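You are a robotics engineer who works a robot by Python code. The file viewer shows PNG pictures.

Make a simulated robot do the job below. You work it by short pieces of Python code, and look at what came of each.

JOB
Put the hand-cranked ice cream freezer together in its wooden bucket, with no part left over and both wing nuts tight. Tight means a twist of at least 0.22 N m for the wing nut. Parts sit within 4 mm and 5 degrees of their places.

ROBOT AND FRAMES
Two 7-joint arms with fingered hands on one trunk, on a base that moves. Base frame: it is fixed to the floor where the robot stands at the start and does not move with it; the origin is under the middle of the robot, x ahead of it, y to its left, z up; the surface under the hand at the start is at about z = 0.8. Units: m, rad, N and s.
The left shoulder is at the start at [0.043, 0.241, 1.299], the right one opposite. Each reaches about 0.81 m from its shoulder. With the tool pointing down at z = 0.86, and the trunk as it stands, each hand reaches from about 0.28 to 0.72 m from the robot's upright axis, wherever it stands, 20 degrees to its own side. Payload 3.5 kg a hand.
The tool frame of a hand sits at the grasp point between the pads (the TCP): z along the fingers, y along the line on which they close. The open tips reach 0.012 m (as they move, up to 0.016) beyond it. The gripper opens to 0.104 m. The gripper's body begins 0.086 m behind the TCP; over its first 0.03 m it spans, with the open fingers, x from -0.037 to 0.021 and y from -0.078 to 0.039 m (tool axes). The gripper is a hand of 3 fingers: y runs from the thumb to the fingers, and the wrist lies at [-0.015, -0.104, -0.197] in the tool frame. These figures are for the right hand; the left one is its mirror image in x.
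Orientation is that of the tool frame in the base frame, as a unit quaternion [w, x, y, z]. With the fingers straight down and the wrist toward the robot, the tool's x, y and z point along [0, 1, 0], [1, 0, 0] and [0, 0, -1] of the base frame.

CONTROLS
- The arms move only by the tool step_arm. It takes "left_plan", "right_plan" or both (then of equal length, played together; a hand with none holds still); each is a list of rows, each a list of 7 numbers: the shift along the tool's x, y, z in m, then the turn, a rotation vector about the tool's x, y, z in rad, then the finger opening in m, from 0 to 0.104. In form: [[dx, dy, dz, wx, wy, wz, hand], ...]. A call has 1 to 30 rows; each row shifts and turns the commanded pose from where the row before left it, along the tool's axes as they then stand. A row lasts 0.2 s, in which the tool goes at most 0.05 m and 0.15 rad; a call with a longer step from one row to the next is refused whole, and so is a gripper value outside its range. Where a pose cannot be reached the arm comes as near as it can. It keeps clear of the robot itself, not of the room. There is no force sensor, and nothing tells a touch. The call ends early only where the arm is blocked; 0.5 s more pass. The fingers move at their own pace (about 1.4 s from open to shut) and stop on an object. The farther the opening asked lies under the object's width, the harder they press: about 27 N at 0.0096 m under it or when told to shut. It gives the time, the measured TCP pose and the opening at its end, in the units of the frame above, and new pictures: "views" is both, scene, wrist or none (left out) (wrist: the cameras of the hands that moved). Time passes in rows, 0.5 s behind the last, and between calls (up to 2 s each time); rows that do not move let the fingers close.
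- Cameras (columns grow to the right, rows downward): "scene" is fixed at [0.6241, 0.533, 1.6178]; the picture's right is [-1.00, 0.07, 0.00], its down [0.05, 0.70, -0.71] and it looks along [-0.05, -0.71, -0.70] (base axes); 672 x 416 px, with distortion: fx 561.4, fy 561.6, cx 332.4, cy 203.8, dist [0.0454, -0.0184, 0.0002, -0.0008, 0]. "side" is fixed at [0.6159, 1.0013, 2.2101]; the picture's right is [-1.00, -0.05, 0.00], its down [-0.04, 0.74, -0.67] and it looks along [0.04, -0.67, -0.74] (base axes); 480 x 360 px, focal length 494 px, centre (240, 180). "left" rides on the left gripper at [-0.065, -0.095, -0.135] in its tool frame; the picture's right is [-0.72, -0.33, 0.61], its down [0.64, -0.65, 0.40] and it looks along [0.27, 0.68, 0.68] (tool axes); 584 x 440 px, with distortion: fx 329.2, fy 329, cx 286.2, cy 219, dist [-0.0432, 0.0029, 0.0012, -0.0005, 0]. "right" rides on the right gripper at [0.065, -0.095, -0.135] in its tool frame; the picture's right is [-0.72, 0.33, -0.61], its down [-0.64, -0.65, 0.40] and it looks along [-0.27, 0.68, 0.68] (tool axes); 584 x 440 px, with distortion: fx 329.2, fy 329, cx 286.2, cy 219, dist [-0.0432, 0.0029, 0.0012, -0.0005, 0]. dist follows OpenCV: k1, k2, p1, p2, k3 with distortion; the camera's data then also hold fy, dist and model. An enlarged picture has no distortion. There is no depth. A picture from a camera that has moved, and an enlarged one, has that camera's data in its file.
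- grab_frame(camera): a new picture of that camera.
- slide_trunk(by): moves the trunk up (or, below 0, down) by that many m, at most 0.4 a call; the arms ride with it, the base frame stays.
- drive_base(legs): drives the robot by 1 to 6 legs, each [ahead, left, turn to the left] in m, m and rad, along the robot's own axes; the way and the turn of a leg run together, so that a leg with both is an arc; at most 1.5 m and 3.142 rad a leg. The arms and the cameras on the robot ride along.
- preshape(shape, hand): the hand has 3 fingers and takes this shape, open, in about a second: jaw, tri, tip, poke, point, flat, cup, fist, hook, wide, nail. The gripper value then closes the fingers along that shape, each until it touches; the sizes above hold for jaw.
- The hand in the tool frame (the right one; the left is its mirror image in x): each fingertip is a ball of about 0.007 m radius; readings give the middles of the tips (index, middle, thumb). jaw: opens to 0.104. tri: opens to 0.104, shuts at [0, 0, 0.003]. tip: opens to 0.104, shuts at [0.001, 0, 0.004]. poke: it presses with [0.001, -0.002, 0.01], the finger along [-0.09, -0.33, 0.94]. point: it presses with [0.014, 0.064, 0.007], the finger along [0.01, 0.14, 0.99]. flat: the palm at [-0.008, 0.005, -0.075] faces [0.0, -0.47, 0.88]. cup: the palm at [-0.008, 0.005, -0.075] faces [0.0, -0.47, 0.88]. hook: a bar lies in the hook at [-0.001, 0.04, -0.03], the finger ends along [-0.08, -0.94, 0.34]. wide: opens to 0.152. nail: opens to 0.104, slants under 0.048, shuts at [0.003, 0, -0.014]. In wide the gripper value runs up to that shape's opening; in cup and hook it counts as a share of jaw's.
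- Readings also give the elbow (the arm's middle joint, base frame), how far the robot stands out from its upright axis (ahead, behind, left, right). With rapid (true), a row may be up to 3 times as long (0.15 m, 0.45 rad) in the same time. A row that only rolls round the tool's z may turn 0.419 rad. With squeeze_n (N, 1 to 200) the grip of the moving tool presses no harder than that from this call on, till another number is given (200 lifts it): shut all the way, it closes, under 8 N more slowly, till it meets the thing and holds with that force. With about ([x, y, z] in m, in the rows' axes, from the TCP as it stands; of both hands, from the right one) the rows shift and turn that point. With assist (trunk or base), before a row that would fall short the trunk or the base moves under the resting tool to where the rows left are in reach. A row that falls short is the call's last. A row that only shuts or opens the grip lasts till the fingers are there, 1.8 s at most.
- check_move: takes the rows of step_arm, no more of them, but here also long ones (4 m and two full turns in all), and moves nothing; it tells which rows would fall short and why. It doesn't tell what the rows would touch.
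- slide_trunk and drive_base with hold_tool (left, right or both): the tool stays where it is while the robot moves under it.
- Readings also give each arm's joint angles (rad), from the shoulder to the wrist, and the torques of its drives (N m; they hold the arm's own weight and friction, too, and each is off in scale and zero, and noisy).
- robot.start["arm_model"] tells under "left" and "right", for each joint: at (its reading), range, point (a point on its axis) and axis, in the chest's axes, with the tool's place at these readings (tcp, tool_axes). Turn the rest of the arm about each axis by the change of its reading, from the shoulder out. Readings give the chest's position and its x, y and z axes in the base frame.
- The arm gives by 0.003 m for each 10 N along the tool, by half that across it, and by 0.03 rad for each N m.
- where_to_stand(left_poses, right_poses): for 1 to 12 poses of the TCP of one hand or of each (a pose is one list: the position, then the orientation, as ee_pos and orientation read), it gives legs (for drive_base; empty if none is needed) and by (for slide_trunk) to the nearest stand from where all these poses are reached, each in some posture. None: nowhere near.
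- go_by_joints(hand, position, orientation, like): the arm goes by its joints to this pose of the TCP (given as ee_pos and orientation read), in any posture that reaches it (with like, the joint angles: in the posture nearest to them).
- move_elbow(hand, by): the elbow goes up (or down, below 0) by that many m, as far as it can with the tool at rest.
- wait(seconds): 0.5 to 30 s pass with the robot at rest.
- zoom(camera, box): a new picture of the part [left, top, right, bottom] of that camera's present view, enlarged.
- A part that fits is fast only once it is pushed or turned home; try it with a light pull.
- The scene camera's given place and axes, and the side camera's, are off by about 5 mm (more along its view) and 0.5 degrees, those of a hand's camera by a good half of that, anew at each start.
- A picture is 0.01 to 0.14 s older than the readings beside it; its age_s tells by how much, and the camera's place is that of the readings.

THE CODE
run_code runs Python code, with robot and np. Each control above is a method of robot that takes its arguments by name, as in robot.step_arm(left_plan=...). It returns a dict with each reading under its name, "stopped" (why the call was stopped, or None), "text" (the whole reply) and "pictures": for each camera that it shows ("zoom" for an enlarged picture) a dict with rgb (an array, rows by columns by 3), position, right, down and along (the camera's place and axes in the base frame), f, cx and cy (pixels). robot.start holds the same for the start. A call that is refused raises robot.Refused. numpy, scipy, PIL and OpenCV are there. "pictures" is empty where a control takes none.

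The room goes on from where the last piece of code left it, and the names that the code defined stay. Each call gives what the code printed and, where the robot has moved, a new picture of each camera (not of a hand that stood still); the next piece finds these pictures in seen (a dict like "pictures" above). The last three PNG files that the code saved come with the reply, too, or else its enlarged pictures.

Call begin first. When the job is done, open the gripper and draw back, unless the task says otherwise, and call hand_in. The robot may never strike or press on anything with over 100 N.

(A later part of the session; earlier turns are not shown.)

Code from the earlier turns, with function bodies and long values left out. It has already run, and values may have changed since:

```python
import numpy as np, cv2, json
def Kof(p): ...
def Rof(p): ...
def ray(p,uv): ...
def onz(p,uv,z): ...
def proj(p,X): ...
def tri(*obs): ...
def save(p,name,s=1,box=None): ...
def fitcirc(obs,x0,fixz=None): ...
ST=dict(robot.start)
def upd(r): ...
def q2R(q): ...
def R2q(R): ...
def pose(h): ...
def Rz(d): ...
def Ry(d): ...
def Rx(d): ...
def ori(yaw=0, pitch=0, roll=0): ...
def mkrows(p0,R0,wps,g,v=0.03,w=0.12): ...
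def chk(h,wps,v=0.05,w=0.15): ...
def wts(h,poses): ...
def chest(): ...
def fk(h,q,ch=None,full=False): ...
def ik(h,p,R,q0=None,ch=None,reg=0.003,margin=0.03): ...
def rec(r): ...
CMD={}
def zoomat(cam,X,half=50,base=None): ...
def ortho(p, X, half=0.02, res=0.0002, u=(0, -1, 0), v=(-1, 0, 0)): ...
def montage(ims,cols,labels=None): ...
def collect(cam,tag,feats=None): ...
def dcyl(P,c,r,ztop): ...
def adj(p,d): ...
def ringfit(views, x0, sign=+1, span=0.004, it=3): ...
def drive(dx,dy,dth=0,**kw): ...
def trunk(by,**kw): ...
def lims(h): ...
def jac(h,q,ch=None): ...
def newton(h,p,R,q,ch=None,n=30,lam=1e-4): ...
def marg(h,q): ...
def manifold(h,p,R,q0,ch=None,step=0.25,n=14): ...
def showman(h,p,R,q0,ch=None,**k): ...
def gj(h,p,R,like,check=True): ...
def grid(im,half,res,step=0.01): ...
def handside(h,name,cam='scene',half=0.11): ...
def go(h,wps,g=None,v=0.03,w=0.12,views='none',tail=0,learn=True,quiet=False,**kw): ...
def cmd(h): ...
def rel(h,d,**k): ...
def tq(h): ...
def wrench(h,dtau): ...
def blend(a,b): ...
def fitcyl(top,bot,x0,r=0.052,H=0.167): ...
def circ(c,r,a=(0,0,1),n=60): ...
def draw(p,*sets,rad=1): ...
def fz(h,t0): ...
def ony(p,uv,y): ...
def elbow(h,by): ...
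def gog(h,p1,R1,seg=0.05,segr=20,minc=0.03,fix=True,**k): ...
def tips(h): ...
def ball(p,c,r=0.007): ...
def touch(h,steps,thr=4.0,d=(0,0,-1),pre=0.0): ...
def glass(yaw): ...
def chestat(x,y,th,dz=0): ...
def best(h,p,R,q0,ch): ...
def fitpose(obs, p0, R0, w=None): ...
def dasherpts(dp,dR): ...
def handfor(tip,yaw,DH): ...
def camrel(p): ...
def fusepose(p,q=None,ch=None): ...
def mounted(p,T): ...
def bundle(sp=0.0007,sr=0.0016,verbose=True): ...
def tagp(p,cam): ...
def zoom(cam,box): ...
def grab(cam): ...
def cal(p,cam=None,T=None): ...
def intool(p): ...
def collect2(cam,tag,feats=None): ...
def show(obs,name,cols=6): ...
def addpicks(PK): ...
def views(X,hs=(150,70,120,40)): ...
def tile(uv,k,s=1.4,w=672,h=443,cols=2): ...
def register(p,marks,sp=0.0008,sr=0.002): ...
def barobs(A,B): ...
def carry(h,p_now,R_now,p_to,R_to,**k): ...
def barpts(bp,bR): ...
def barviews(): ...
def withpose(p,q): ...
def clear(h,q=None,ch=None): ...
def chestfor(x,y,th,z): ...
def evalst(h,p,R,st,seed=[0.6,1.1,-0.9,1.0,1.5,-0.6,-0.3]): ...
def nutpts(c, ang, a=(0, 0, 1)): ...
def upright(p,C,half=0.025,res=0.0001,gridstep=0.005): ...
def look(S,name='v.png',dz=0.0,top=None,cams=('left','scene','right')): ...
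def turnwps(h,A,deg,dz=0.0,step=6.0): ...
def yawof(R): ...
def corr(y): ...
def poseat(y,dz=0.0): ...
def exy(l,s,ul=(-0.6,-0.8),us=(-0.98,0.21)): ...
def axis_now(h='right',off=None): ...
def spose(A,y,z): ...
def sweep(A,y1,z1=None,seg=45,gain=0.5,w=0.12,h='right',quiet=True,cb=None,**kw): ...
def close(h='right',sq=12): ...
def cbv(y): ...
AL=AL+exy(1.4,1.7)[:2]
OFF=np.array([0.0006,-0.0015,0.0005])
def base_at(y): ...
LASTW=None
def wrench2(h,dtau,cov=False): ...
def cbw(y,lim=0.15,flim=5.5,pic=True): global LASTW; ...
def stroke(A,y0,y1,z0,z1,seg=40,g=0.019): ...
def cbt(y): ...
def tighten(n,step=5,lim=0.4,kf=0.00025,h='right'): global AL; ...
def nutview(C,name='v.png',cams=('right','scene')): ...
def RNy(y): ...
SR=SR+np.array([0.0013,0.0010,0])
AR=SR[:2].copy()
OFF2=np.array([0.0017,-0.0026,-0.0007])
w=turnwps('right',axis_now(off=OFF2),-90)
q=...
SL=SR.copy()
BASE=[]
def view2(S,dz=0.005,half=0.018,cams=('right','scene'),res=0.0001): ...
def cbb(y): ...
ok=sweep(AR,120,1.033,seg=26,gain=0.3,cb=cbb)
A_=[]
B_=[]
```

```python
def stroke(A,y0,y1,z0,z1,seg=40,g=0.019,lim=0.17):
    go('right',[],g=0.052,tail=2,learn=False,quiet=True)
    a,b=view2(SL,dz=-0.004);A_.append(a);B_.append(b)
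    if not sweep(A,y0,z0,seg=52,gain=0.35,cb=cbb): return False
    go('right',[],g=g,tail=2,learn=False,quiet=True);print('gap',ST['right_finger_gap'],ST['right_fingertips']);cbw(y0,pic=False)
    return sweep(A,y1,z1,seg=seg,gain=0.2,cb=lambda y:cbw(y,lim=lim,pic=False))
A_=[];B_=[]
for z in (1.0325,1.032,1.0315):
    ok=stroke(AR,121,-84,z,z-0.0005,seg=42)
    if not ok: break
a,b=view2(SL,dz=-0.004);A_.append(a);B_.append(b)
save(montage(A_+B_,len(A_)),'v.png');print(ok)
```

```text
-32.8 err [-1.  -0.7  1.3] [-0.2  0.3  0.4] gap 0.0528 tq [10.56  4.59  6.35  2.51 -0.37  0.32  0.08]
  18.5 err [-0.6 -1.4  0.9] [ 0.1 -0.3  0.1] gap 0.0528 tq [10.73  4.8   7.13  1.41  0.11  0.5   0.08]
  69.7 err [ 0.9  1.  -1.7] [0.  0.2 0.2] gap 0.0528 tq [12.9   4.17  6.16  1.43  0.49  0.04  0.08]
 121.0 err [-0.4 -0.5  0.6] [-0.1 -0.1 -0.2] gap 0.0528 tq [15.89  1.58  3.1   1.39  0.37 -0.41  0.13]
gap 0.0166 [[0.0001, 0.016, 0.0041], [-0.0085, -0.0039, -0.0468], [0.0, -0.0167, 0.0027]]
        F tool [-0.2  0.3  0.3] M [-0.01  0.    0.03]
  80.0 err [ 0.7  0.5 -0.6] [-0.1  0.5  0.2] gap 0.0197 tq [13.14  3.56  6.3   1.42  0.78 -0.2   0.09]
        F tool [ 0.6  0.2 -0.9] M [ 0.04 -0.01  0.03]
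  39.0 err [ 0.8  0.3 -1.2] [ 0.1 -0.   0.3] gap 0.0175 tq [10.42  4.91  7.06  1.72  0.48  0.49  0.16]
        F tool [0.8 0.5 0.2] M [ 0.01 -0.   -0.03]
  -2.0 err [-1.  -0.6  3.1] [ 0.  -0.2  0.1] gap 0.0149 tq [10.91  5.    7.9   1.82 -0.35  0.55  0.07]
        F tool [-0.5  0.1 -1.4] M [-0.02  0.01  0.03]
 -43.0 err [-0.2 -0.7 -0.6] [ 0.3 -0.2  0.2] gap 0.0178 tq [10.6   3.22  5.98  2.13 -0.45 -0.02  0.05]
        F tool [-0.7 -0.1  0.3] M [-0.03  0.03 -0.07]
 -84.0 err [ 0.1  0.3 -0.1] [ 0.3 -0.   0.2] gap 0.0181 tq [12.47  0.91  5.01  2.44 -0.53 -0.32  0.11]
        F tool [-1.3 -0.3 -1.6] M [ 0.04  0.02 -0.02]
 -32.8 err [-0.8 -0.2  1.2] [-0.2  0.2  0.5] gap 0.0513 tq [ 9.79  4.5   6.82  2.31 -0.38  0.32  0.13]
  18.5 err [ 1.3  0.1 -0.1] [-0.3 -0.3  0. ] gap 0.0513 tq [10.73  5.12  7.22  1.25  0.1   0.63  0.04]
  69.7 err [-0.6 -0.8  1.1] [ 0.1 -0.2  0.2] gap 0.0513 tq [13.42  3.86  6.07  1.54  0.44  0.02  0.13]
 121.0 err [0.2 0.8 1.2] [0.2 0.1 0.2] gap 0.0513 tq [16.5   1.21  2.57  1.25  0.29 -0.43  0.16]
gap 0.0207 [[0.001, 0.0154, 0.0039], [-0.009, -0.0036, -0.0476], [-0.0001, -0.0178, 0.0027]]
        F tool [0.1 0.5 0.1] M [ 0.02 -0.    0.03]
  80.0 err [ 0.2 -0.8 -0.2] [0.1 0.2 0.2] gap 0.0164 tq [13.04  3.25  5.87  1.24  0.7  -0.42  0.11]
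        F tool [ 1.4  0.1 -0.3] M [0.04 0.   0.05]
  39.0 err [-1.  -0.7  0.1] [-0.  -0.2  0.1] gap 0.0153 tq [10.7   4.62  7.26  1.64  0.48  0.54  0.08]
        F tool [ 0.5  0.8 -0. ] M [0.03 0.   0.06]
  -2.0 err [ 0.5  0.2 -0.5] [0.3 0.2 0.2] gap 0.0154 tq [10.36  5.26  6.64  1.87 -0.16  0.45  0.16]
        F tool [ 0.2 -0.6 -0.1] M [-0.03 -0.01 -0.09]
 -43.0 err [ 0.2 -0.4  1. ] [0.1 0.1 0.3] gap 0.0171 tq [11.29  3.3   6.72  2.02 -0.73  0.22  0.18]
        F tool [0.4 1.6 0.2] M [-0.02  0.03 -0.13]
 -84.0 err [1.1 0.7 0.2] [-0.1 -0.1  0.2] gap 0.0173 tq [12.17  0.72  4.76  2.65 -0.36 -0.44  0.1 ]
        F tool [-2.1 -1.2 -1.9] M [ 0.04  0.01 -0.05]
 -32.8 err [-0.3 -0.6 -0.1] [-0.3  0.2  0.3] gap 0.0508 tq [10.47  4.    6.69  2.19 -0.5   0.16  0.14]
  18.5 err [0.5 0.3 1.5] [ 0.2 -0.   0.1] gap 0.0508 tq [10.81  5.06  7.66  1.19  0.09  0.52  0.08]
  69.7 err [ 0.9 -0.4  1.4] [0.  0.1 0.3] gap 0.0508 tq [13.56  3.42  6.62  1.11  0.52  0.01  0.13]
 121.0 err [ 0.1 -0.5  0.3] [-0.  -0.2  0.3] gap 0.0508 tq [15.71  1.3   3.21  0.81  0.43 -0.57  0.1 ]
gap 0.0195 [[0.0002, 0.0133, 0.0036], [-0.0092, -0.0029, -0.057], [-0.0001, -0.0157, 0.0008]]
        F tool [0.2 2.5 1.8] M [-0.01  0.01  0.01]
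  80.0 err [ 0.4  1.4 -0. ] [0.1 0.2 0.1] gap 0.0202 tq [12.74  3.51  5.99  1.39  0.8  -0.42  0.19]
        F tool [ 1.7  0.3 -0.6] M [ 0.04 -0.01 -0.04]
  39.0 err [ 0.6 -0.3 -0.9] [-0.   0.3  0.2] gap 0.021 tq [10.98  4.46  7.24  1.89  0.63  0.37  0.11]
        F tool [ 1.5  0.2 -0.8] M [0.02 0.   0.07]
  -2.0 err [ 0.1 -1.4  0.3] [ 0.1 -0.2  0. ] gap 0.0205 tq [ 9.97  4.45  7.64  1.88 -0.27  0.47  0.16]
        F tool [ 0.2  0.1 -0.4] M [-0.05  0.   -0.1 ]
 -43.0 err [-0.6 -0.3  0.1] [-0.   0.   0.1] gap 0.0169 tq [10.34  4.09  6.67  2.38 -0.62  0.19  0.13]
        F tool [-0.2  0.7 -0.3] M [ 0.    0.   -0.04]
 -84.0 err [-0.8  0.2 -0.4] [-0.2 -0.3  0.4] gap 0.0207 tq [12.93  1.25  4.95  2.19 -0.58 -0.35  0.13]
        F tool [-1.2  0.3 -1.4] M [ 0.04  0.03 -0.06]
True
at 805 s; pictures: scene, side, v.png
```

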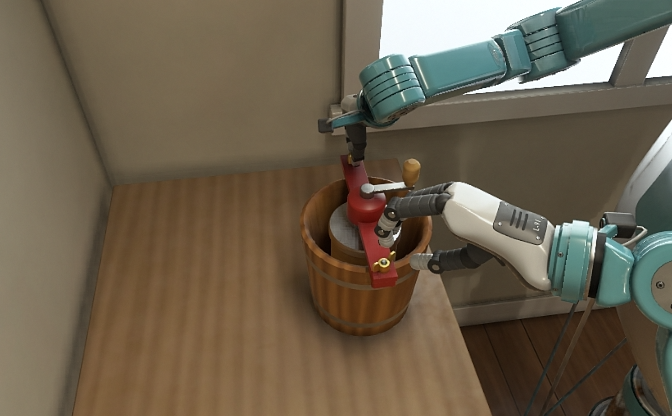

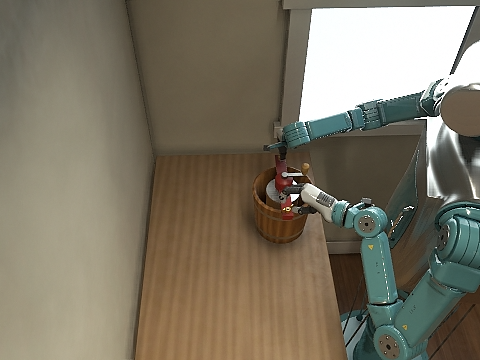

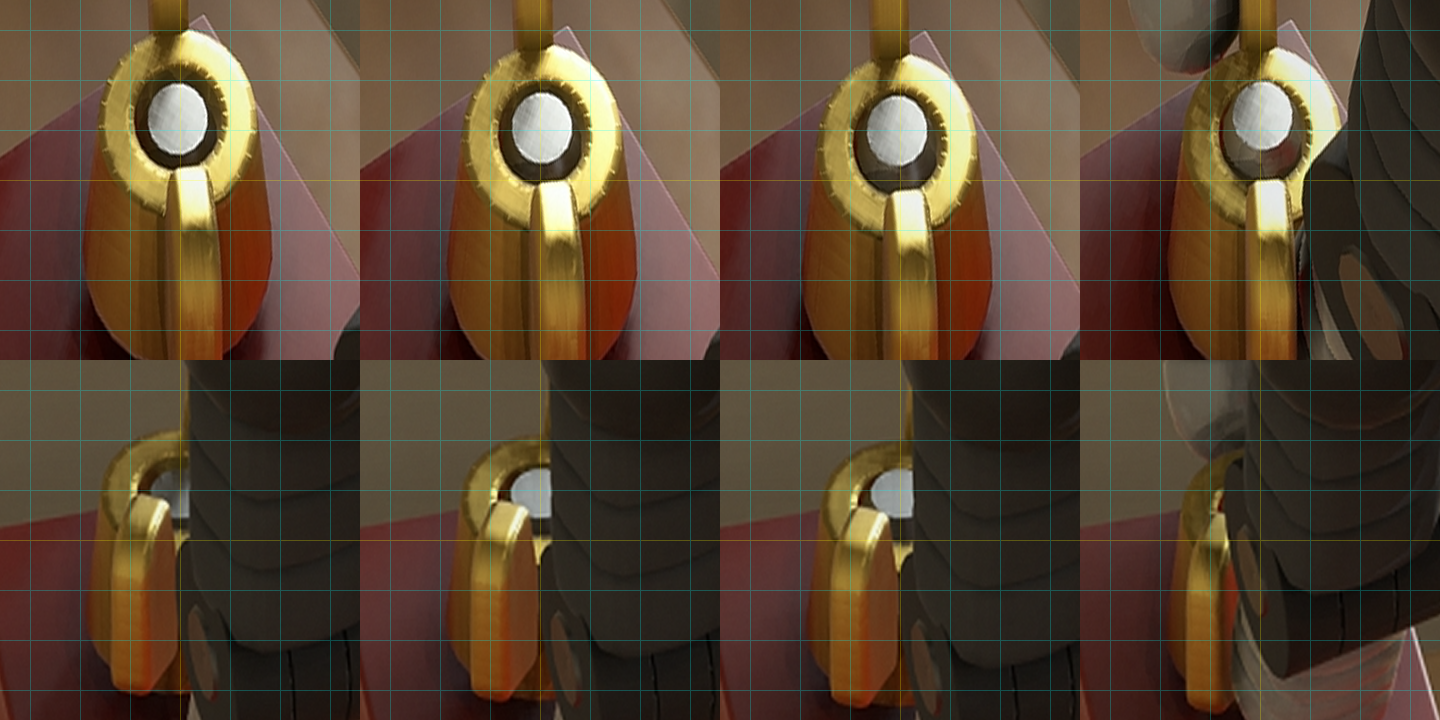

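```python
A_=[];B_=[]
for z,sg in ((1.031,35),(1.0305,26)):
    ok=stroke(AR,121,-84,z,z-0.0005,seg=sg)
    if not ok: break
a,b=view2(SL,dz=-0.004);A_.append(a);B_.append(b)
save(montage(A_+B_,len(A_)),'v.png');print(ok)
```

```text
-32.8 err [-1.7  0.4  1. ] [-0.  -0.3  0.2] gap 0.0524 tq [ 9.9   4.57  7.03  2.13 -0.46  0.12  0.13]
  18.5 err [-0.  -1.  -0.6] [-0.2  0.2  0.2] gap 0.0524 tq [10.26  4.25  7.63  1.24  0.11  0.72  0.05]
  69.7 err [0.3 0.6 0.1] [ 0.3 -0.2  0.3] gap 0.0524 tq [13.45  4.26  6.5   1.56  0.46  0.16  0.11]
 121.0 err [ 0.7 -0.5  1.1] [0.1 0.1 0.3] gap 0.0524 tq [16.7   0.79  2.69  1.07  0.28 -0.55  0.13]
gap 0.0185 [[-0.0004, 0.0165, 0.0039], [-0.0083, -0.0038, -0.0484], [-0.0001, -0.0175, 0.0028]]
        F tool [ 0.2 -0.  -0.2] M [ 0.02 -0.    0.01]
  86.8 err [0.1 1.  0.2] [-0.2  0.2  0.2] gap 0.0177 tq [14.37  1.92  5.34  1.1   0.71 -0.26  0.13]
        F tool [0.1 1.1 0.7] M [0.02 0.02 0.  ]
  52.7 err [ 0.3 -0.6 -0.6] [-0.2  0.3  0.1] gap 0.0207 tq [11.76  3.48  7.79  1.65  0.83  0.42  0.12]
        F tool [ 0.6  1.3 -1.1] M [0.04 0.01 0.04]
  18.5 err [0.4 0.2 0. ] [ 0.  -0.1  0.2] gap 0.0155 tq [9.74 4.09 7.6  2.06 0.23 0.7  0.16]
        F tool [1.4 0.6 0.2] M [-0.02  0.   -0.03]
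 -15.7 err [-1.   1.  -0.5] [ 0.2 -0.2  0.1] gap 0.0154 tq [10.23  4.82  6.52  1.63 -0.22  0.36  0.06]
        F tool [-0.2  0.   1. ] M [0.   0.01 0.03]
 -49.8 err [-0.3  1.8 -0.3] [0.2 0.1 0.4] gap 0.0154 tq [10.45  3.02  6.53  1.76 -0.57 -0.07  0.13]
        F tool [-0.2  1.1  1.2] M [-0.01  0.04 -0.09]
 -84.0 err [-0.2  1.6  0.2] [ 0.  -0.   0.4] gap 0.0154 tq [12.33  1.89  5.27  1.82 -0.59 -0.71  0.09]
        F tool [-2.7  1.1 -1.6] M [ 0.06  0.03 -0.07]
 -32.8 err [-0.8 -1.  -0.3] [-0.3  0.1  0.3] gap 0.0509 tq [ 9.98  3.4   7.2   1.62 -0.41  0.24  0.13]
  18.5 err [ 0.6 -0.1  0.7] [-0.1 -0.1  0. ] gap 0.0509 tq [10.83  5.11  7.65  1.05  0.11  0.68  0.06]
  69.7 err [ 1.   0.9 -0.4] [0.4 0.2 0.2] gap 0.0509 tq [13.59  3.51  6.15  1.05  0.51 -0.04  0.13]
 121.0 err [-0.9 -0.1  1.3] [-0.2 -0.1  0.2] gap 0.0509 tq [16.32  0.83  2.97  1.07  0.33 -0.4   0.12]
gap 0.0175 [[-0.0003, 0.0171, 0.0033], [-0.0088, -0.0036, -0.047], [-0.0009, -0.0179, 0.0042]]
        F tool [ 0.3 -0.   0. ] M [ 0.05 -0.02 -0.02]
  95.4 err [0.5 1.4 1.3] [-0.   0.3  0. ] gap 0.0202 tq [13.75  2.53  5.24  1.08  0.77 -0.48  0.09]
        F tool [0.5 0.6 0.1] M [ 0.08 -0.03  0.02]
  69.7 err [ 0.2 -1.4  0.4] [0.1 0.1 0.2] gap 0.018 tq [11.03  3.48  5.79  1.65  0.86 -0.32  0.18]
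        F tool [2.3 1.  0.9] M [ 0.04 -0.02 -0.01]
  44.1 err [ 0.1 -0.9  0.1] [-0.1 -0.   0.3] gap 0.0196 tq [10.22  3.72  6.74  2.22  0.73  0.25  0.24]
        F tool [2.4 1.  0.6] M [-0.01 -0.01 -0.08]
  18.5 err [-0.9  0.1 -0.7] [0.1 0.4 0.2] gap 0.0192 tq [10.41  3.14  7.83  2.03  0.27  0.73  0.22]
        F tool [1.8 1.4 0.6] M [-0.04  0.03 -0.09]
  -7.1 err [-0.2  0.4 -0.3] [ 0.  -0.4  0.2] gap 0.0206 tq [10.5   3.85  8.32  2.28 -0.22  1.02  0.2 ]
        F tool [ 1.6  1.4 -1.1] M [ 0.    0.   -0.03]
 -32.8 err [-0.4  1.2 -0.2] [ 0.  -0.1  0.2] gap 0.0187 tq [12.23  2.65  7.42  1.93 -0.76  0.6   0.21]
        F tool [1.8 2.6 0.2] M [-0.03  0.04 -0.07]
 -58.4 err [-0.3  0.8  1.4] [-0.3 -0.1  0.4] gap 0.0199 tq [13.13  2.1   6.68  1.89 -0.93  0.33  0.14]
        F tool [1.9 2.5 0.3] M [0.   0.07 0.02]
 -84.0 err [-0.3  0.6 -0.7] [-0.2 -0.   0.1] gap 0.021 tq [12.99  1.99  5.27  1.79 -0.79 -0.18  0.1 ]
        F tool [-0.3  1.9 -0.5] M [0.06 0.03 0.03]
True
at 848 s; pictures: scene, side, v.png
```

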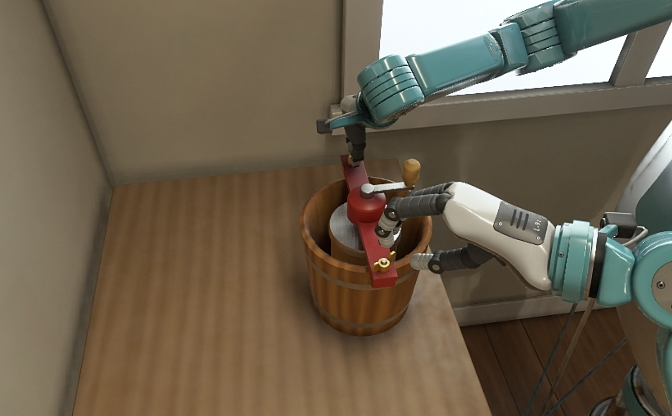

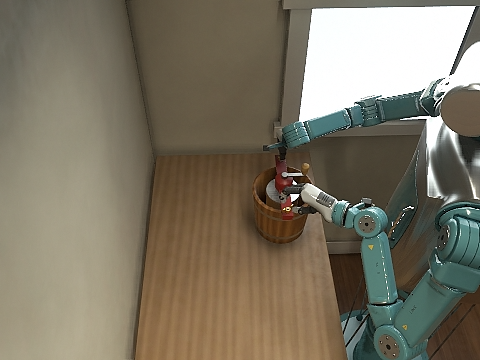

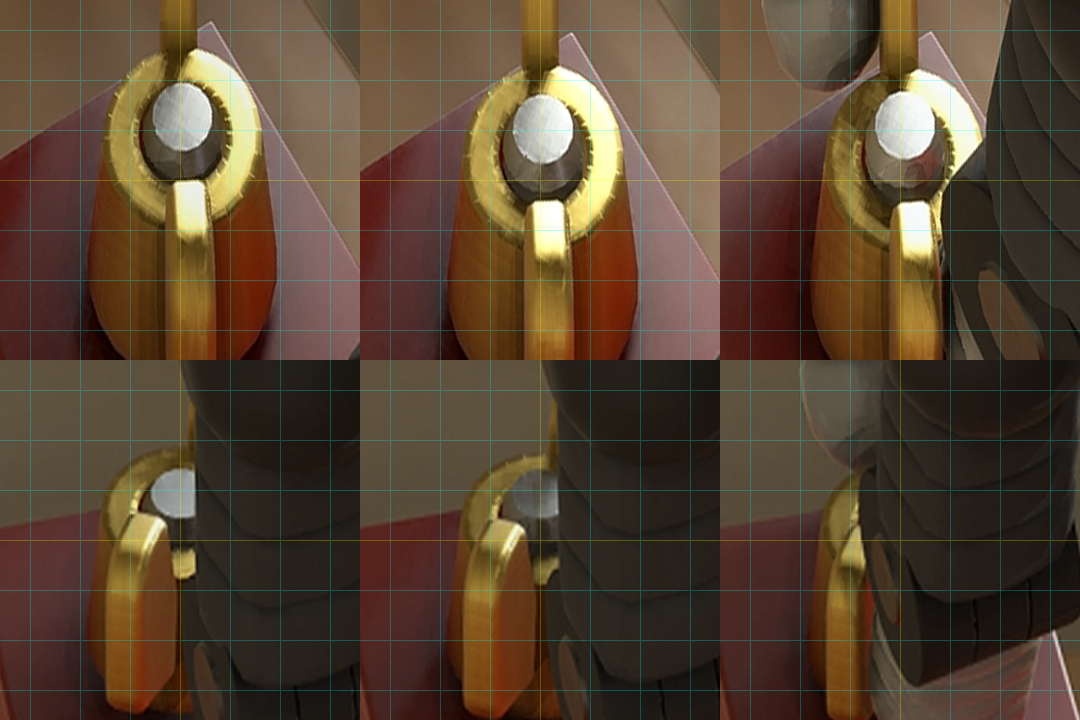

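```python
A_=[];B_=[]
for z,sg in ((1.030,18),(1.0295,13)):
    ok=stroke(AR,121,-84,z,z-0.0004,seg=sg,lim=0.16)
    if not ok: break
a,b=view2(SL,dz=-0.004);A_.append(a);B_.append(b)
save(montage(A_+B_,len(A_)),'v.png');print(ok)
```

```text
-32.8 err [-0.2  1.7 -0.3] [-0.1 -0.2  0.4] gap 0.0527 tq [10.03  4.44  6.81  1.64 -0.56  0.24  0.08]
  18.5 err [-0.3 -0.7 -0.9] [-0.2  0.   0.3] gap 0.0527 tq [11.02  5.13  7.51  1.07  0.09  0.62  0.07]
  69.7 err [0.6 1.1 0.4] [0.1 0.1 0.1] gap 0.0527 tq [13.64  3.21  6.34  1.19  0.45  0.08  0.13]
 121.0 err [-1.1 -1.2  1.3] [ 0.3 -0.   0.3] gap 0.0527 tq [16.21  1.46  3.26  0.91  0.41 -0.42  0.12]
gap 0.0186 [[-0.0001, 0.0174, 0.0038], [-0.0088, -0.0036, -0.047], [0.0004, -0.0182, 0.0036]]
        F tool [ 0.2 -0.3 -0.6] M [ 0.03 -0.    0.07]
 103.9 err [ 1.  -0.1  1. ] [ 0.3  0.2 -0.1] gap 0.0167 tq [14.97  2.22  4.96  1.12  0.58 -0.36  0.09]
        F tool [-0.4 -0.1 -0.2] M [ 0.05 -0.02 -0.01]
  86.8 err [ 1.1 -0.4  1.6] [-0.2  0.4  0.2] gap 0.0194 tq [13.71  3.22  6.13  1.16  0.51 -0.15  0.13]
        F tool [-0.2 -0.3 -0.2] M [ 0.02 -0.01 -0.04]
  69.7 err [1.8 0.1 0.1] [-0.1  0.1  0.3] gap 0.0217 tq [12.46  4.    6.73  1.03  0.52  0.07  0.13]
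        F tool [ 0.  -0.3 -0.1] M [ 0.03 -0.   -0.04]
  52.7 err [1.6 0.6 0.6] [-0.1  0.   0.1] gap 0.0172 tq [10.9   4.11  6.67  1.35  0.55  0.15  0.16]
        F tool [1.1 0.2 0.8] M [ 0.02  0.   -0.04]
  35.6 err [0.9 0.6 0.2] [-0.1  0.  -0.1] gap 0.0199 tq [10.46  3.65  7.    1.99  0.59  0.6   0.22]
        F tool [1.7 1.6 1. ] M [ 0.   -0.   -0.08]
  18.5 err [-0.7 -1.6  0.5] [ 0.1 -0.2  0.3] gap 0.019 tq [10.86  3.39  7.2   1.34  0.29  0.61  0.12]
        F tool [1.1 1.4 1.9] M [0.   0.04 0.01]
   1.4 err [-0.2 -1.3  0.1] [ 0.2 -0.   0. ] gap 0.0184 tq [10.9   3.76  7.31  1.39 -0.11  0.76  0.11]
        F tool [0.8 2.1 1.7] M [-0.01  0.02  0.01]
 -15.7 err [-0.7  0.2 -1.2] [ 0.1 -0.1  0.3] gap 0.0207 tq [10.62  3.75  6.91  1.67 -0.43  0.35  0.12]
        F tool [0.3 0.7 0.7] M [-0.06  0.01 -0.07]
 -32.8 err [-1.2 -0.3  0.6] [ 0.2 -0.2 -0. ] gap 0.0153 tq [11.14  3.47  6.58  1.46 -0.51  0.15  0.05]
        F tool [-0.1  1.1  1.2] M [-0.03  0.04  0.01]
 -49.8 err [-1.5  1.6 -0.9] [-0.  -0.3  0.2] gap 0.0197 tq [11.53  2.5   6.37  2.1  -0.5   0.31  0.1 ]
        F tool [1.2 0.9 0.9] M [0.01 0.05 0.02]
 -66.9 err [-0.2  0.4  1. ] [-0.3  0.2  0.2] gap 0.017 tq [12.57  2.16  5.61  1.63 -0.62 -0.23  0.12]
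        F tool [-0.3  1.2  0.5] M [ 0.01  0.07 -0.07]
 -84.0 err [0.5 0.2 1.2] [0.3 0.1 0.2] gap 0.0187 tq [13.51  1.43  5.51  2.29 -0.75 -0.21  0.08]
        F tool [-0.6  0.9 -2.3] M [0.06 0.04 0.04]
 -32.8 err [ 0.3  1.4 -0.2] [-0.2 -0.1  0.1] gap 0.0532 tq [11.1   3.41  7.12  1.63 -0.46  0.2   0.11]
  18.5 err [-0.8  0.5 -0.7] [0.1 0.1 0.3] gap 0.0532 tq [11.09  4.    7.24  0.96  0.09  0.5   0.06]
  69.7 err [0.5 1.9 0.7] [0.3 0.3 0.2] gap 0.0532 tq [13.58  3.89  6.3   1.18  0.47  0.16  0.14]
 121.0 err [1.5 1.9 1. ] [ 0.3  0.2 -0. ] gap 0.0532 tq [16.67  0.86  2.39  0.64  0.26 -0.52  0.13]
gap 0.017 [[0.0008, 0.0123, 0.0042], [-0.0091, -0.0036, -0.0483], [0.0002, -0.0174, 0.0027]]
        F tool [0.2 0.3 0.2] M [ 0.01 -0.   -0.  ]
 108.2 err [-0.2 -1.1  0.5] [-0.4  0.  -0.1] gap 0.02 tq [15.09  2.07  4.57  1.01  0.58 -0.36  0.07]
        F tool [-0.5 -0.1  0.1] M [ 0.06 -0.03 -0.  ]
  95.4 err [ 0.3 -1.4  0.4] [-0.2  0.1  0.2] gap 0.0204 tq [14.51  2.67  5.73  1.18  0.57 -0.29  0.12]
        F tool [-0.3 -0.2 -0.5] M [ 0.03 -0.01 -0.02]
  82.6 err [-0.3 -1.3  0.4] [ 0.1  0.1 -0.1] gap 0.0194 tq [13.74  2.24  6.32  0.78  0.75 -0.35  0.12]
        F tool [ 0.5  0.4 -0.5] M [0.05 0.02 0.04]
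  69.7 err [-0.4  0.8 -1.5] [0.  0.1 0.3] gap 0.0162 tq [11.85  3.17  6.5   1.17  0.84 -0.26  0.11]
        F tool [ 1.5  0.5 -0.1] M [ 0.06 -0.    0.07]
  56.9 err [ 0.2 -0.8 -1.5] [-0.1 -0.3  0.2] gap 0.0178 tq [12.06  4.1   7.54  1.42  0.75  0.21  0.09]
        F tool [ 0.7  0.1 -1.6] M [ 0.04 -0.    0.06]
  44.1 err [ 0.1 -0.7  0.1] [0.2 0.1 0.1] gap 0.0194 tq [11.96  4.07  7.17  1.49  0.44  0.43  0.18]
        F tool [ 0.6  0.5 -0.1] M [-0.01  0.01 -0.07]
  31.3 err [-0.4 -0.5  1.6] [-0.  0.  0.] gap 0.0197 tq [10.72  3.7   7.41  1.66  0.4   0.8   0.19]
        F tool [0.8 2.1 1.1] M [-0.    0.   -0.08]
  18.5 err [ 0.1 -0.7 -0.1] [0.1 0.1 0.3] gap 0.0203 tq [10.15  3.19  7.53  1.34  0.21  0.81  0.09]
        F tool [0.9 2.6 2.4] M [0.01 0.03 0.04]
   5.7 err [-1.6  1.2  0.7] [0.2 0.2 0.3] gap 0.0206 tq [11.31  3.29  8.16  1.77 -0.04  0.78  0.19]
        F tool [ 1.2  1.4 -0.3] M [-0.04  0.03 -0.09]
  -7.1 err [-1.2  1.1  0.5] [-0.2 -0.1  0.1] gap 0.0171 tq [ 9.98  4.37  7.32  1.47 -0.28  0.6   0.11]
        F tool [0.4 1.2 1. ] M [-0.01 -0.   -0.01]
 -19.9 err [ 0.5 -0.3  0.4] [-0. -0. -0.] gap 0.0185 tq [11.35  3.52  7.64  1.38 -0.65  0.53  0.12]
        F tool [0.6 2.5 0.8] M [-0.03  0.02 -0.02]
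 -32.8 err [-0.5 -1.4 -0. ] [-0.2  0.   0.2] gap 0.0206 tq [11.65  3.13  7.17  1.84 -0.64  0.3   0.13]
        F tool [ 0.6  1.1 -0.2] M [-0.03  0.03 -0.04]
 -45.6 err [-0.4  1.1 -0.5] [-0.  -0.1  0.1] gap 0.0182 tq [11.03  1.68  6.74  2.15 -0.45  0.34  0.15]
        F tool [1.6 0.3 0.7] M [-0.03  0.05 -0.05]
 -58.4 err [0.1 1.5 0.2] [ 0.3 -0.3  0.3] gap 0.0193 tq [12.02  2.37  5.98  1.56 -0.6  -0.12  0.09]
        F tool [-0.1  1.2  0.9] M [-0.    0.07 -0.03]
 -71.2 err [-0.5 -0.   0.1] [-0.1 -0.1  0.3] gap 0.0178 tq [13.62  3.09  7.19  1.05 -0.99 -0.33  0.27]
        F tool [ 0.2  3.2 -0.7] M [ 0.08  0.1  -0.21]
False
at 899 s; pictures: scene, right, side, v.png
```

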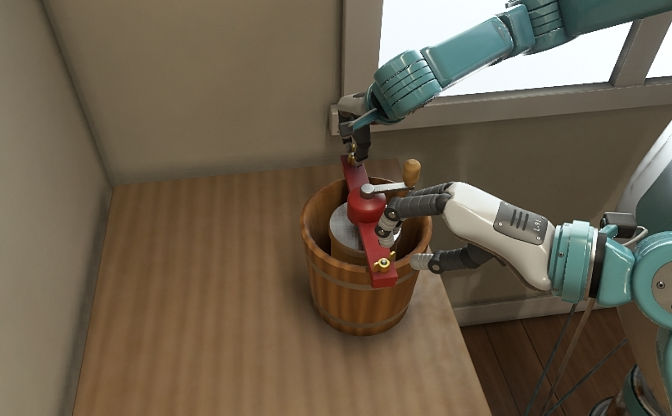

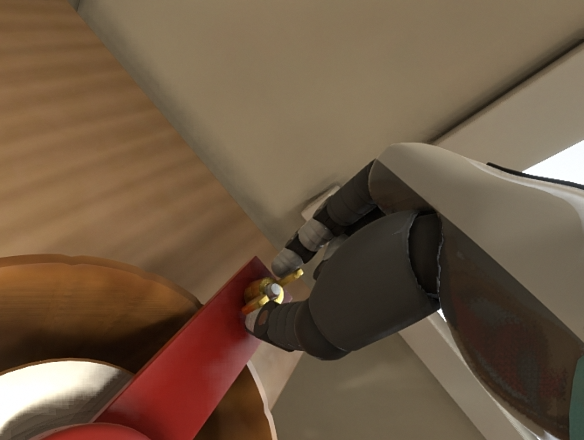

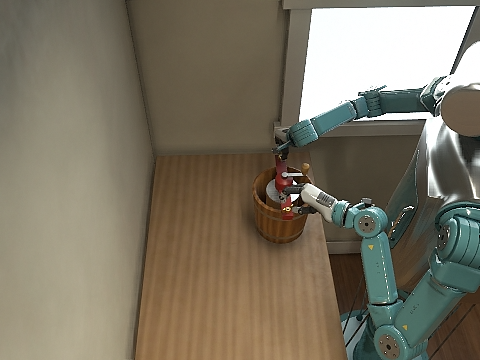

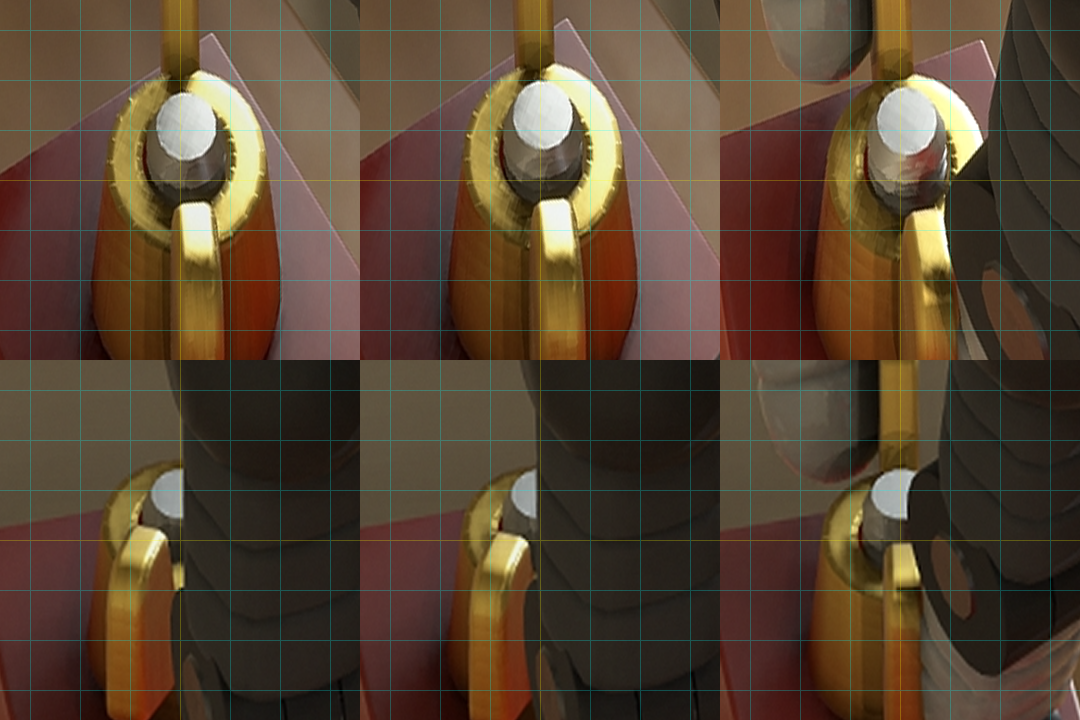

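```python
A_=[];B_=[]
sweep(AR,-60,1.0295,seg=20,gain=0.2)
go('right',[],g=0.052,tail=2,learn=False,quiet=True)
a,b=view2(SL,dz=-0.004);A_.append(a);B_.append(b)
BASE=[b_ for b_ in BASE[-8:]]+BASE[:1]
ok=sweep(AR,123,1.029,seg=23,gain=0.35,cb=cbb)
go('right',[],g=0.021,tail=2,learn=False,quiet=True);go('right',[],tail=2,learn=False,quiet=True);print('gap',ST['right_finger_gap'],ST['right_fingertips']);cbw(123)
close(sq=26);cbw(123)
save(montage(A_+B_,len(A_)),'v.png');print(ok,pose('right')[0],cmd('right')[0])
```

```text
-60.0 err [ 0.1 -2.4  0.9] [-0.2  0.1  0.1] gap 0.0174 tq [13.13  2.79  7.22  1.84 -1.11  0.44  0.22]
 -37.1 err [ 0.8 -1.6  0.9] [-0.1  0.  -0.2] gap 0.0506 tq [10.45  4.09  7.09  2.   -0.55  0.22  0.14]
 -14.3 err [ 1.8  0.1 -0.2] [0.  0.2 0.1] gap 0.0506 tq [11.02  4.59  7.5   1.65 -0.29  0.42  0.07]
   8.6 err [ 1.8 -0.1  1.3] [ 0.1 -0.1  0.4] gap 0.0506 tq [10.34  5.05  7.97  1.4  -0.13  0.5   0.11]
  31.5 err [0.  2.  0.9] [-0.1 -0.3  0.4] gap 0.0506 tq [11.7   3.55  7.93  0.94  0.24  0.47  0.04]
  54.4 err [0.  1.3 0.6] [-0.1 -0.2  0.1] gap 0.0506 tq [12.13  4.4   6.98  1.09  0.35  0.37  0.13]
  77.2 err [ 0.8 -0.2  1.2] [0.3 0.  0.2] gap 0.0506 tq [13.12  2.82  6.4   0.87  0.53  0.02  0.06]
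 100.1 err [-0.1  1.6 -0.3] [ 0.2 -0.3  0.3] gap 0.0506 tq [15.73  1.52  4.59  0.73  0.45 -0.26  0.14]
 123.0 err [-1.2 -0.9 -1.5] [-0.1  0.1  0.3] gap 0.0506 tq [16.72  1.28  3.01  0.48  0.37 -0.47  0.12]
gap 0.0189 [[0.0004, 0.0171, 0.0047], [-0.0091, -0.0039, -0.047], [0.0003, -0.019, 0.0027]]
        F tool [0.2 0.4 0.5] M [ 0.02 -0.    0.04]
closed gap 0.0093 tq [15.64 -0.12  2.84  0.84  0.69 -0.77  0.08] [[0.0017, 0.012, 0.0038], [-0.0086, -0.0016, -0.0587], [0.0007, -0.015, 0.0038]]
        F tool [-0.1  2.7  0.8] M [ 0.01 -0.    0.07]
True [ 0.5401 -0.1734  1.0291] [ 0.5405 -0.1741  1.0285]
at 916 s; pictures: scene, right, side, v.png
```

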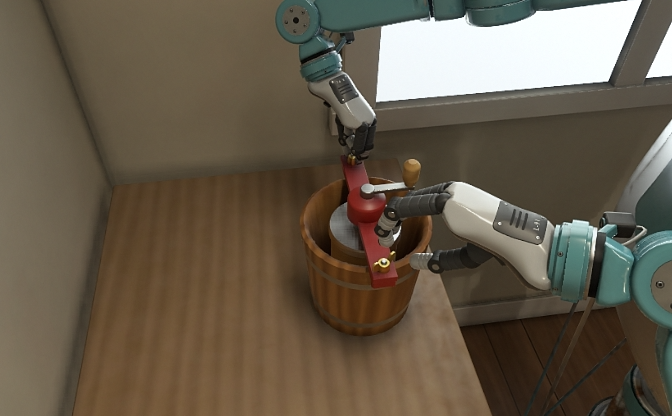

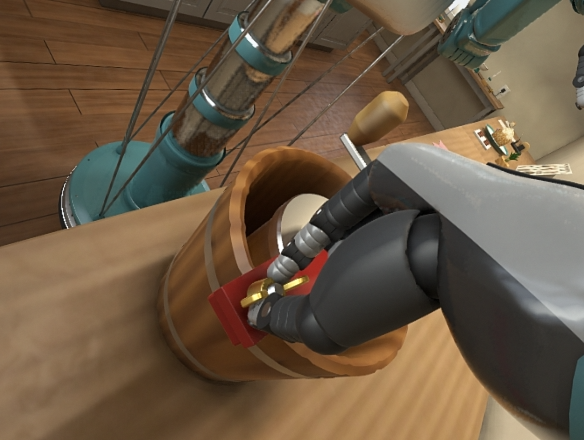

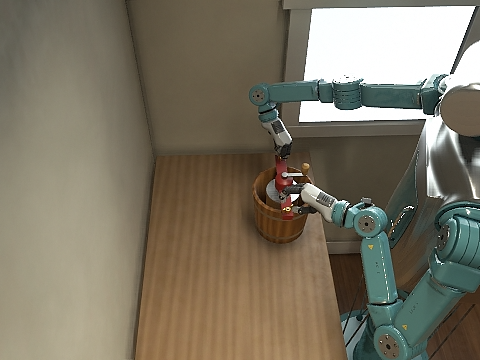

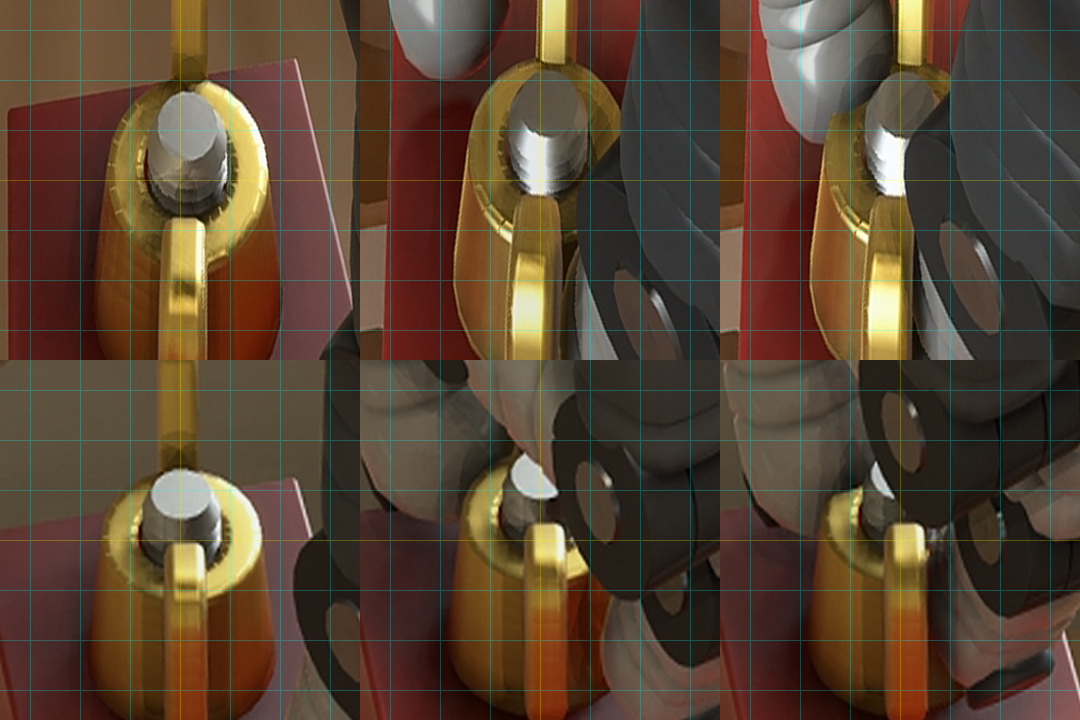

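```python
def tighten(n,step=5,lim=0.4,kf=0.00025,h='right',every=2):
    for i in range(n):
        p,R=cmd(h);y=yawof(R)-step
        Q=Rz(-step);A=p+R@OFF
        sh=np.zeros(3)
        if LASTW is not None and np.linalg.norm(LASTW[:2])>1.5: sh[:2]=-kf*LASTW[:2]
        r=go(h,[(A+Q@(p-A)+sh,Q@R)],v=0.01,w=0.06,learn=False,quiet=True)
        print(round(y,1),'gap',ST[h+'_finger_gap'],'tq',tq(h),ST[h+'_fingertips'][0],ST[h+'_fingertips'][2])
        stop=cbw(y,lim=lim,flim=8,pic=False) or r.get('bad')
        if i%every==every-1 or stop:
            a,b=view2(SL,dz=-0.004);A_.append(a);B_.append(b)
        if stop: break
A_=[];B_=[]
tighten(10,lim=0.42)
save(montage(A_+B_,len(A_)),'v.png')
```

```text
118.0 gap 0.0089 tq [16.76 -2.16  5.14  1.26  1.29  0.77 -0.09] [0.0009, 0.0092, 0.0033] [-0.0027, -0.0134, 0.0022]
        F tool [-6.6  0.9  2.1] M [ 0.03 -0.01 -0.06]
113.0 gap 0.0087 tq [16.66 -0.23  5.5   1.14  1.01  1.01 -0.03] [0.0009, 0.0092, 0.0033] [-0.0027, -0.0134, 0.0022]
        F tool [-6.3 -0.7  1.5] M [ 0.04 -0.02 -0.15]
108.0 gap 0.0086 tq [16.03  1.54  5.32  0.66  0.72  0.36  0.08] [0.0009, 0.0092, 0.0033] [-0.0034, -0.0135, 0.0031]
        F tool [-2.9 -0.8 -0.1] M [ 0.06 -0.03 -0.14]
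103.0 gap 0.0086 tq [14.96  1.89  5.38  0.68  0.6  -0.24  0.23] [0.0009, 0.0092, 0.0033] [-0.0034, -0.0135, 0.0031]
        F tool [-0.1  0.1 -0.6] M [ 0.03 -0.02 -0.16]
98.0 gap 0.0084 tq [14.45  3.26  5.52  0.3   0.28 -0.14  0.27] [0.0009, 0.0092, 0.0033] [-0.0028, -0.0131, 0.002]
        F tool [ 0.4 -1.6 -0.4] M [ 0.03 -0.02 -0.22]
93.0 gap 0.0084 tq [14.42  3.97  5.98  0.61  0.4  -0.13  0.32] [0.0009, 0.0092, 0.0033] [-0.002, -0.0125, 0.0023]
        F tool [ 0.6 -1.6 -1.6] M [ 0.02 -0.03 -0.26]
88.0 gap 0.0084 tq [14.01  4.32  6.05  0.55  0.4  -0.21  0.35] [0.0012, 0.0097, 0.0032] [-0.002, -0.0125, 0.0023]
        F tool [ 1.2 -1.7 -1.7] M [ 0.02 -0.02 -0.27]
83.0 gap 0.0084 tq [13.24  5.04  5.22 -0.06  0.1  -0.02  0.24] [0.0012, 0.0097, 0.0032] [-0.002, -0.0129, 0.0028]
        F tool [ 0.6 -2.7  0.5] M [ 0.05 -0.03 -0.21]
78.0 gap 0.0084 tq [11.39  3.93  5.42  0.35  0.3   0.06  0.31] [0.0012, 0.0097, 0.0032] [-0.002, -0.0129, 0.0028]
        F tool [ 0.8 -0.6  2.4] M [ 0.04 -0.03 -0.28]
73.0 gap 0.0084 tq [11.38  4.16  5.71  0.61  0.27  0.16  0.38] [0.0011, 0.009, 0.0032] [-0.002, -0.0129, 0.0028]
        F tool [ 0.7 -0.5  2.3] M [ 0.01 -0.02 -0.36]
at 923 s; pictures: scene, right, side, v.png
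```

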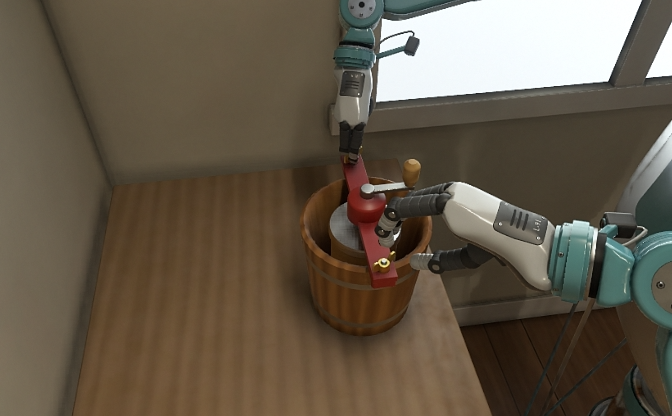

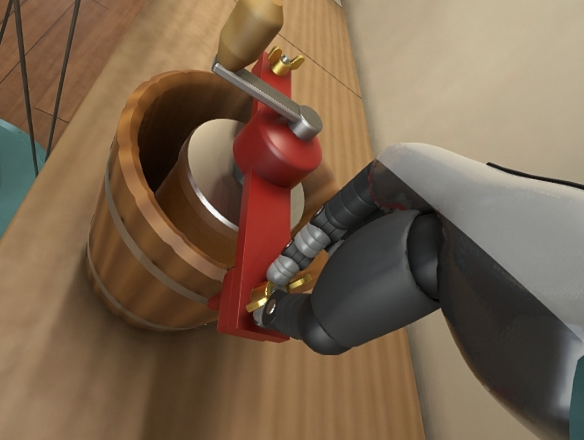

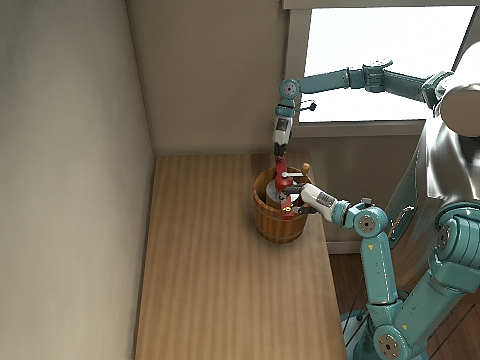

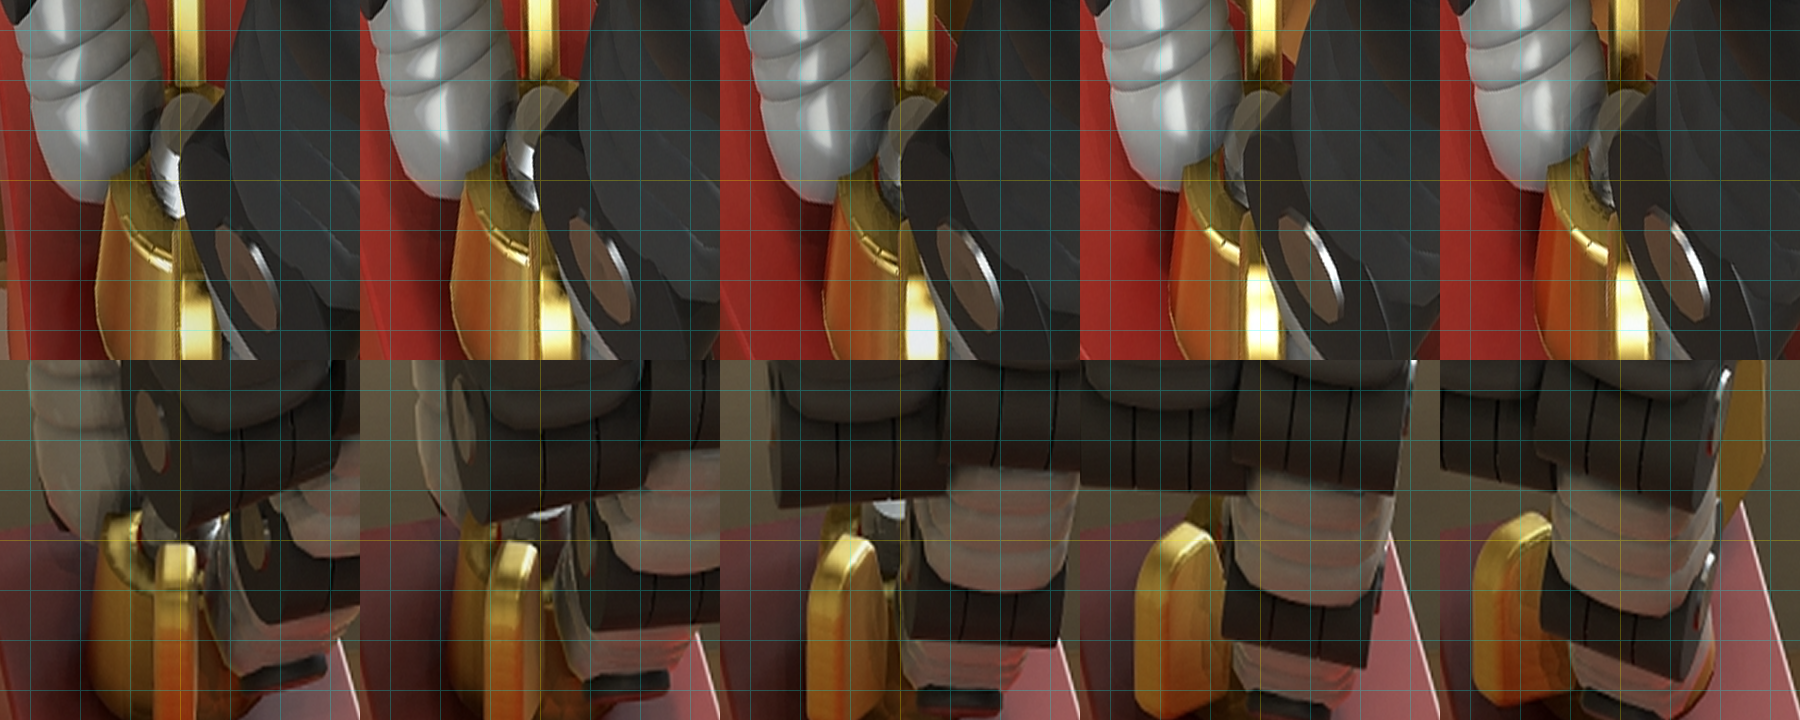

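```python
A_=[];B_=[]
tighten(5,lim=0.44)
tl=[tq('right')]
for i in range(2):
    go('right',[],tail=1,learn=False,quiet=True);tl.append(tq('right'))
print(np.array(tl))
go('right',[],g=0.052,tail=2,learn=False,quiet=True)
tf=[tq('right')]
for i in range(2):
    go('right',[],tail=1,learn=False,quiet=True);tf.append(tq('right'))
print(np.array(tf));print(wrench2('right',np.mean(tl,0)-np.mean(tf,0),True))
CMD['right']=None
rel('right',[0,0,0.05],v=0.015)
o=look(SR,'v.png',dz=-0.004,cams=('scene','right','side'))
```

```text
68.0 gap 0.0084 tq [11.54  4.34  6.58  0.56  0.48  0.06  0.41] [0.0009, 0.0098, 0.0028] [-0.002, -0.0129, 0.0028]
        F tool [ 1.3 -1.   0.2] M [ 0.02 -0.01 -0.35]
63.0 gap 0.0083 tq [10.33  4.22  5.47  0.9   0.48 -0.43  0.43] [0.0009, 0.0098, 0.0028] [-0.0005, -0.0134, 0.003]
        F tool [ 3.4 -1.2  1.6] M [ 0.01 -0.01 -0.3 ]
58.0 gap 0.0083 tq [10.49  3.88  5.44  1.1   0.43  0.1   0.41] [0.0009, 0.0098, 0.0028] [-0.0005, -0.0134, 0.003]
        F tool [1.7 0.3 3.2] M [-0.01 -0.01 -0.36]
53.0 gap 0.0083 tq [9.69 3.95 5.81 0.71 0.32 0.41 0.36] [0.0009, 0.0098, 0.0028] [-0.0005, -0.0134, 0.003]
        F tool [0.4 0.9 4.3] M [ 0.01 -0.02 -0.37]
48.0 gap 0.0083 tq [11.05  3.95  5.74  0.73  0.14  0.83  0.35] [0.0009, 0.0098, 0.0028] [-0.0007, -0.013, 0.0029]
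        F tool [-1.1  2.1  4.9] M [-0.02 -0.02 -0.42]
[[11.05  3.95  5.74  0.73  0.14  0.83  0.35]
 [10.31  3.68  6.28  0.29  0.2   0.78  0.29]
 [10.45  3.6   6.24  0.29  0.17  0.76  0.32]]
[[11.99  4.21  7.2   0.99  0.38  0.31  0.09]
 [12.1   3.85  7.44  0.87  0.37  0.33  0.08]
 [11.75  3.85  7.28  0.91  0.36  0.31  0.08]]
(array([ 2.4509,  0.954 , -4.8802, -0.0081, -0.021 , -0.4005]), array([0.4891, 0.3882, 0.7202, 0.0575, 0.0588, 0.0524]))
right at [ 0.5418 -0.1773  1.0785] err mm [-0.1 -2.7  1.4] deg [0. 0. 0.] gap 0.054 q [ 1.07  1.03 -1.24  1.53  1.77 -0.9  -0.74]
{'scene': array([-0.99,  0.11,  0.  ]), 'right': array([ 0.28, -0.96,  0.  ]), 'side': array([-1.  ,  0.06,  0.  ])}
at 931 s; pictures: scene, right, side, v.png
```

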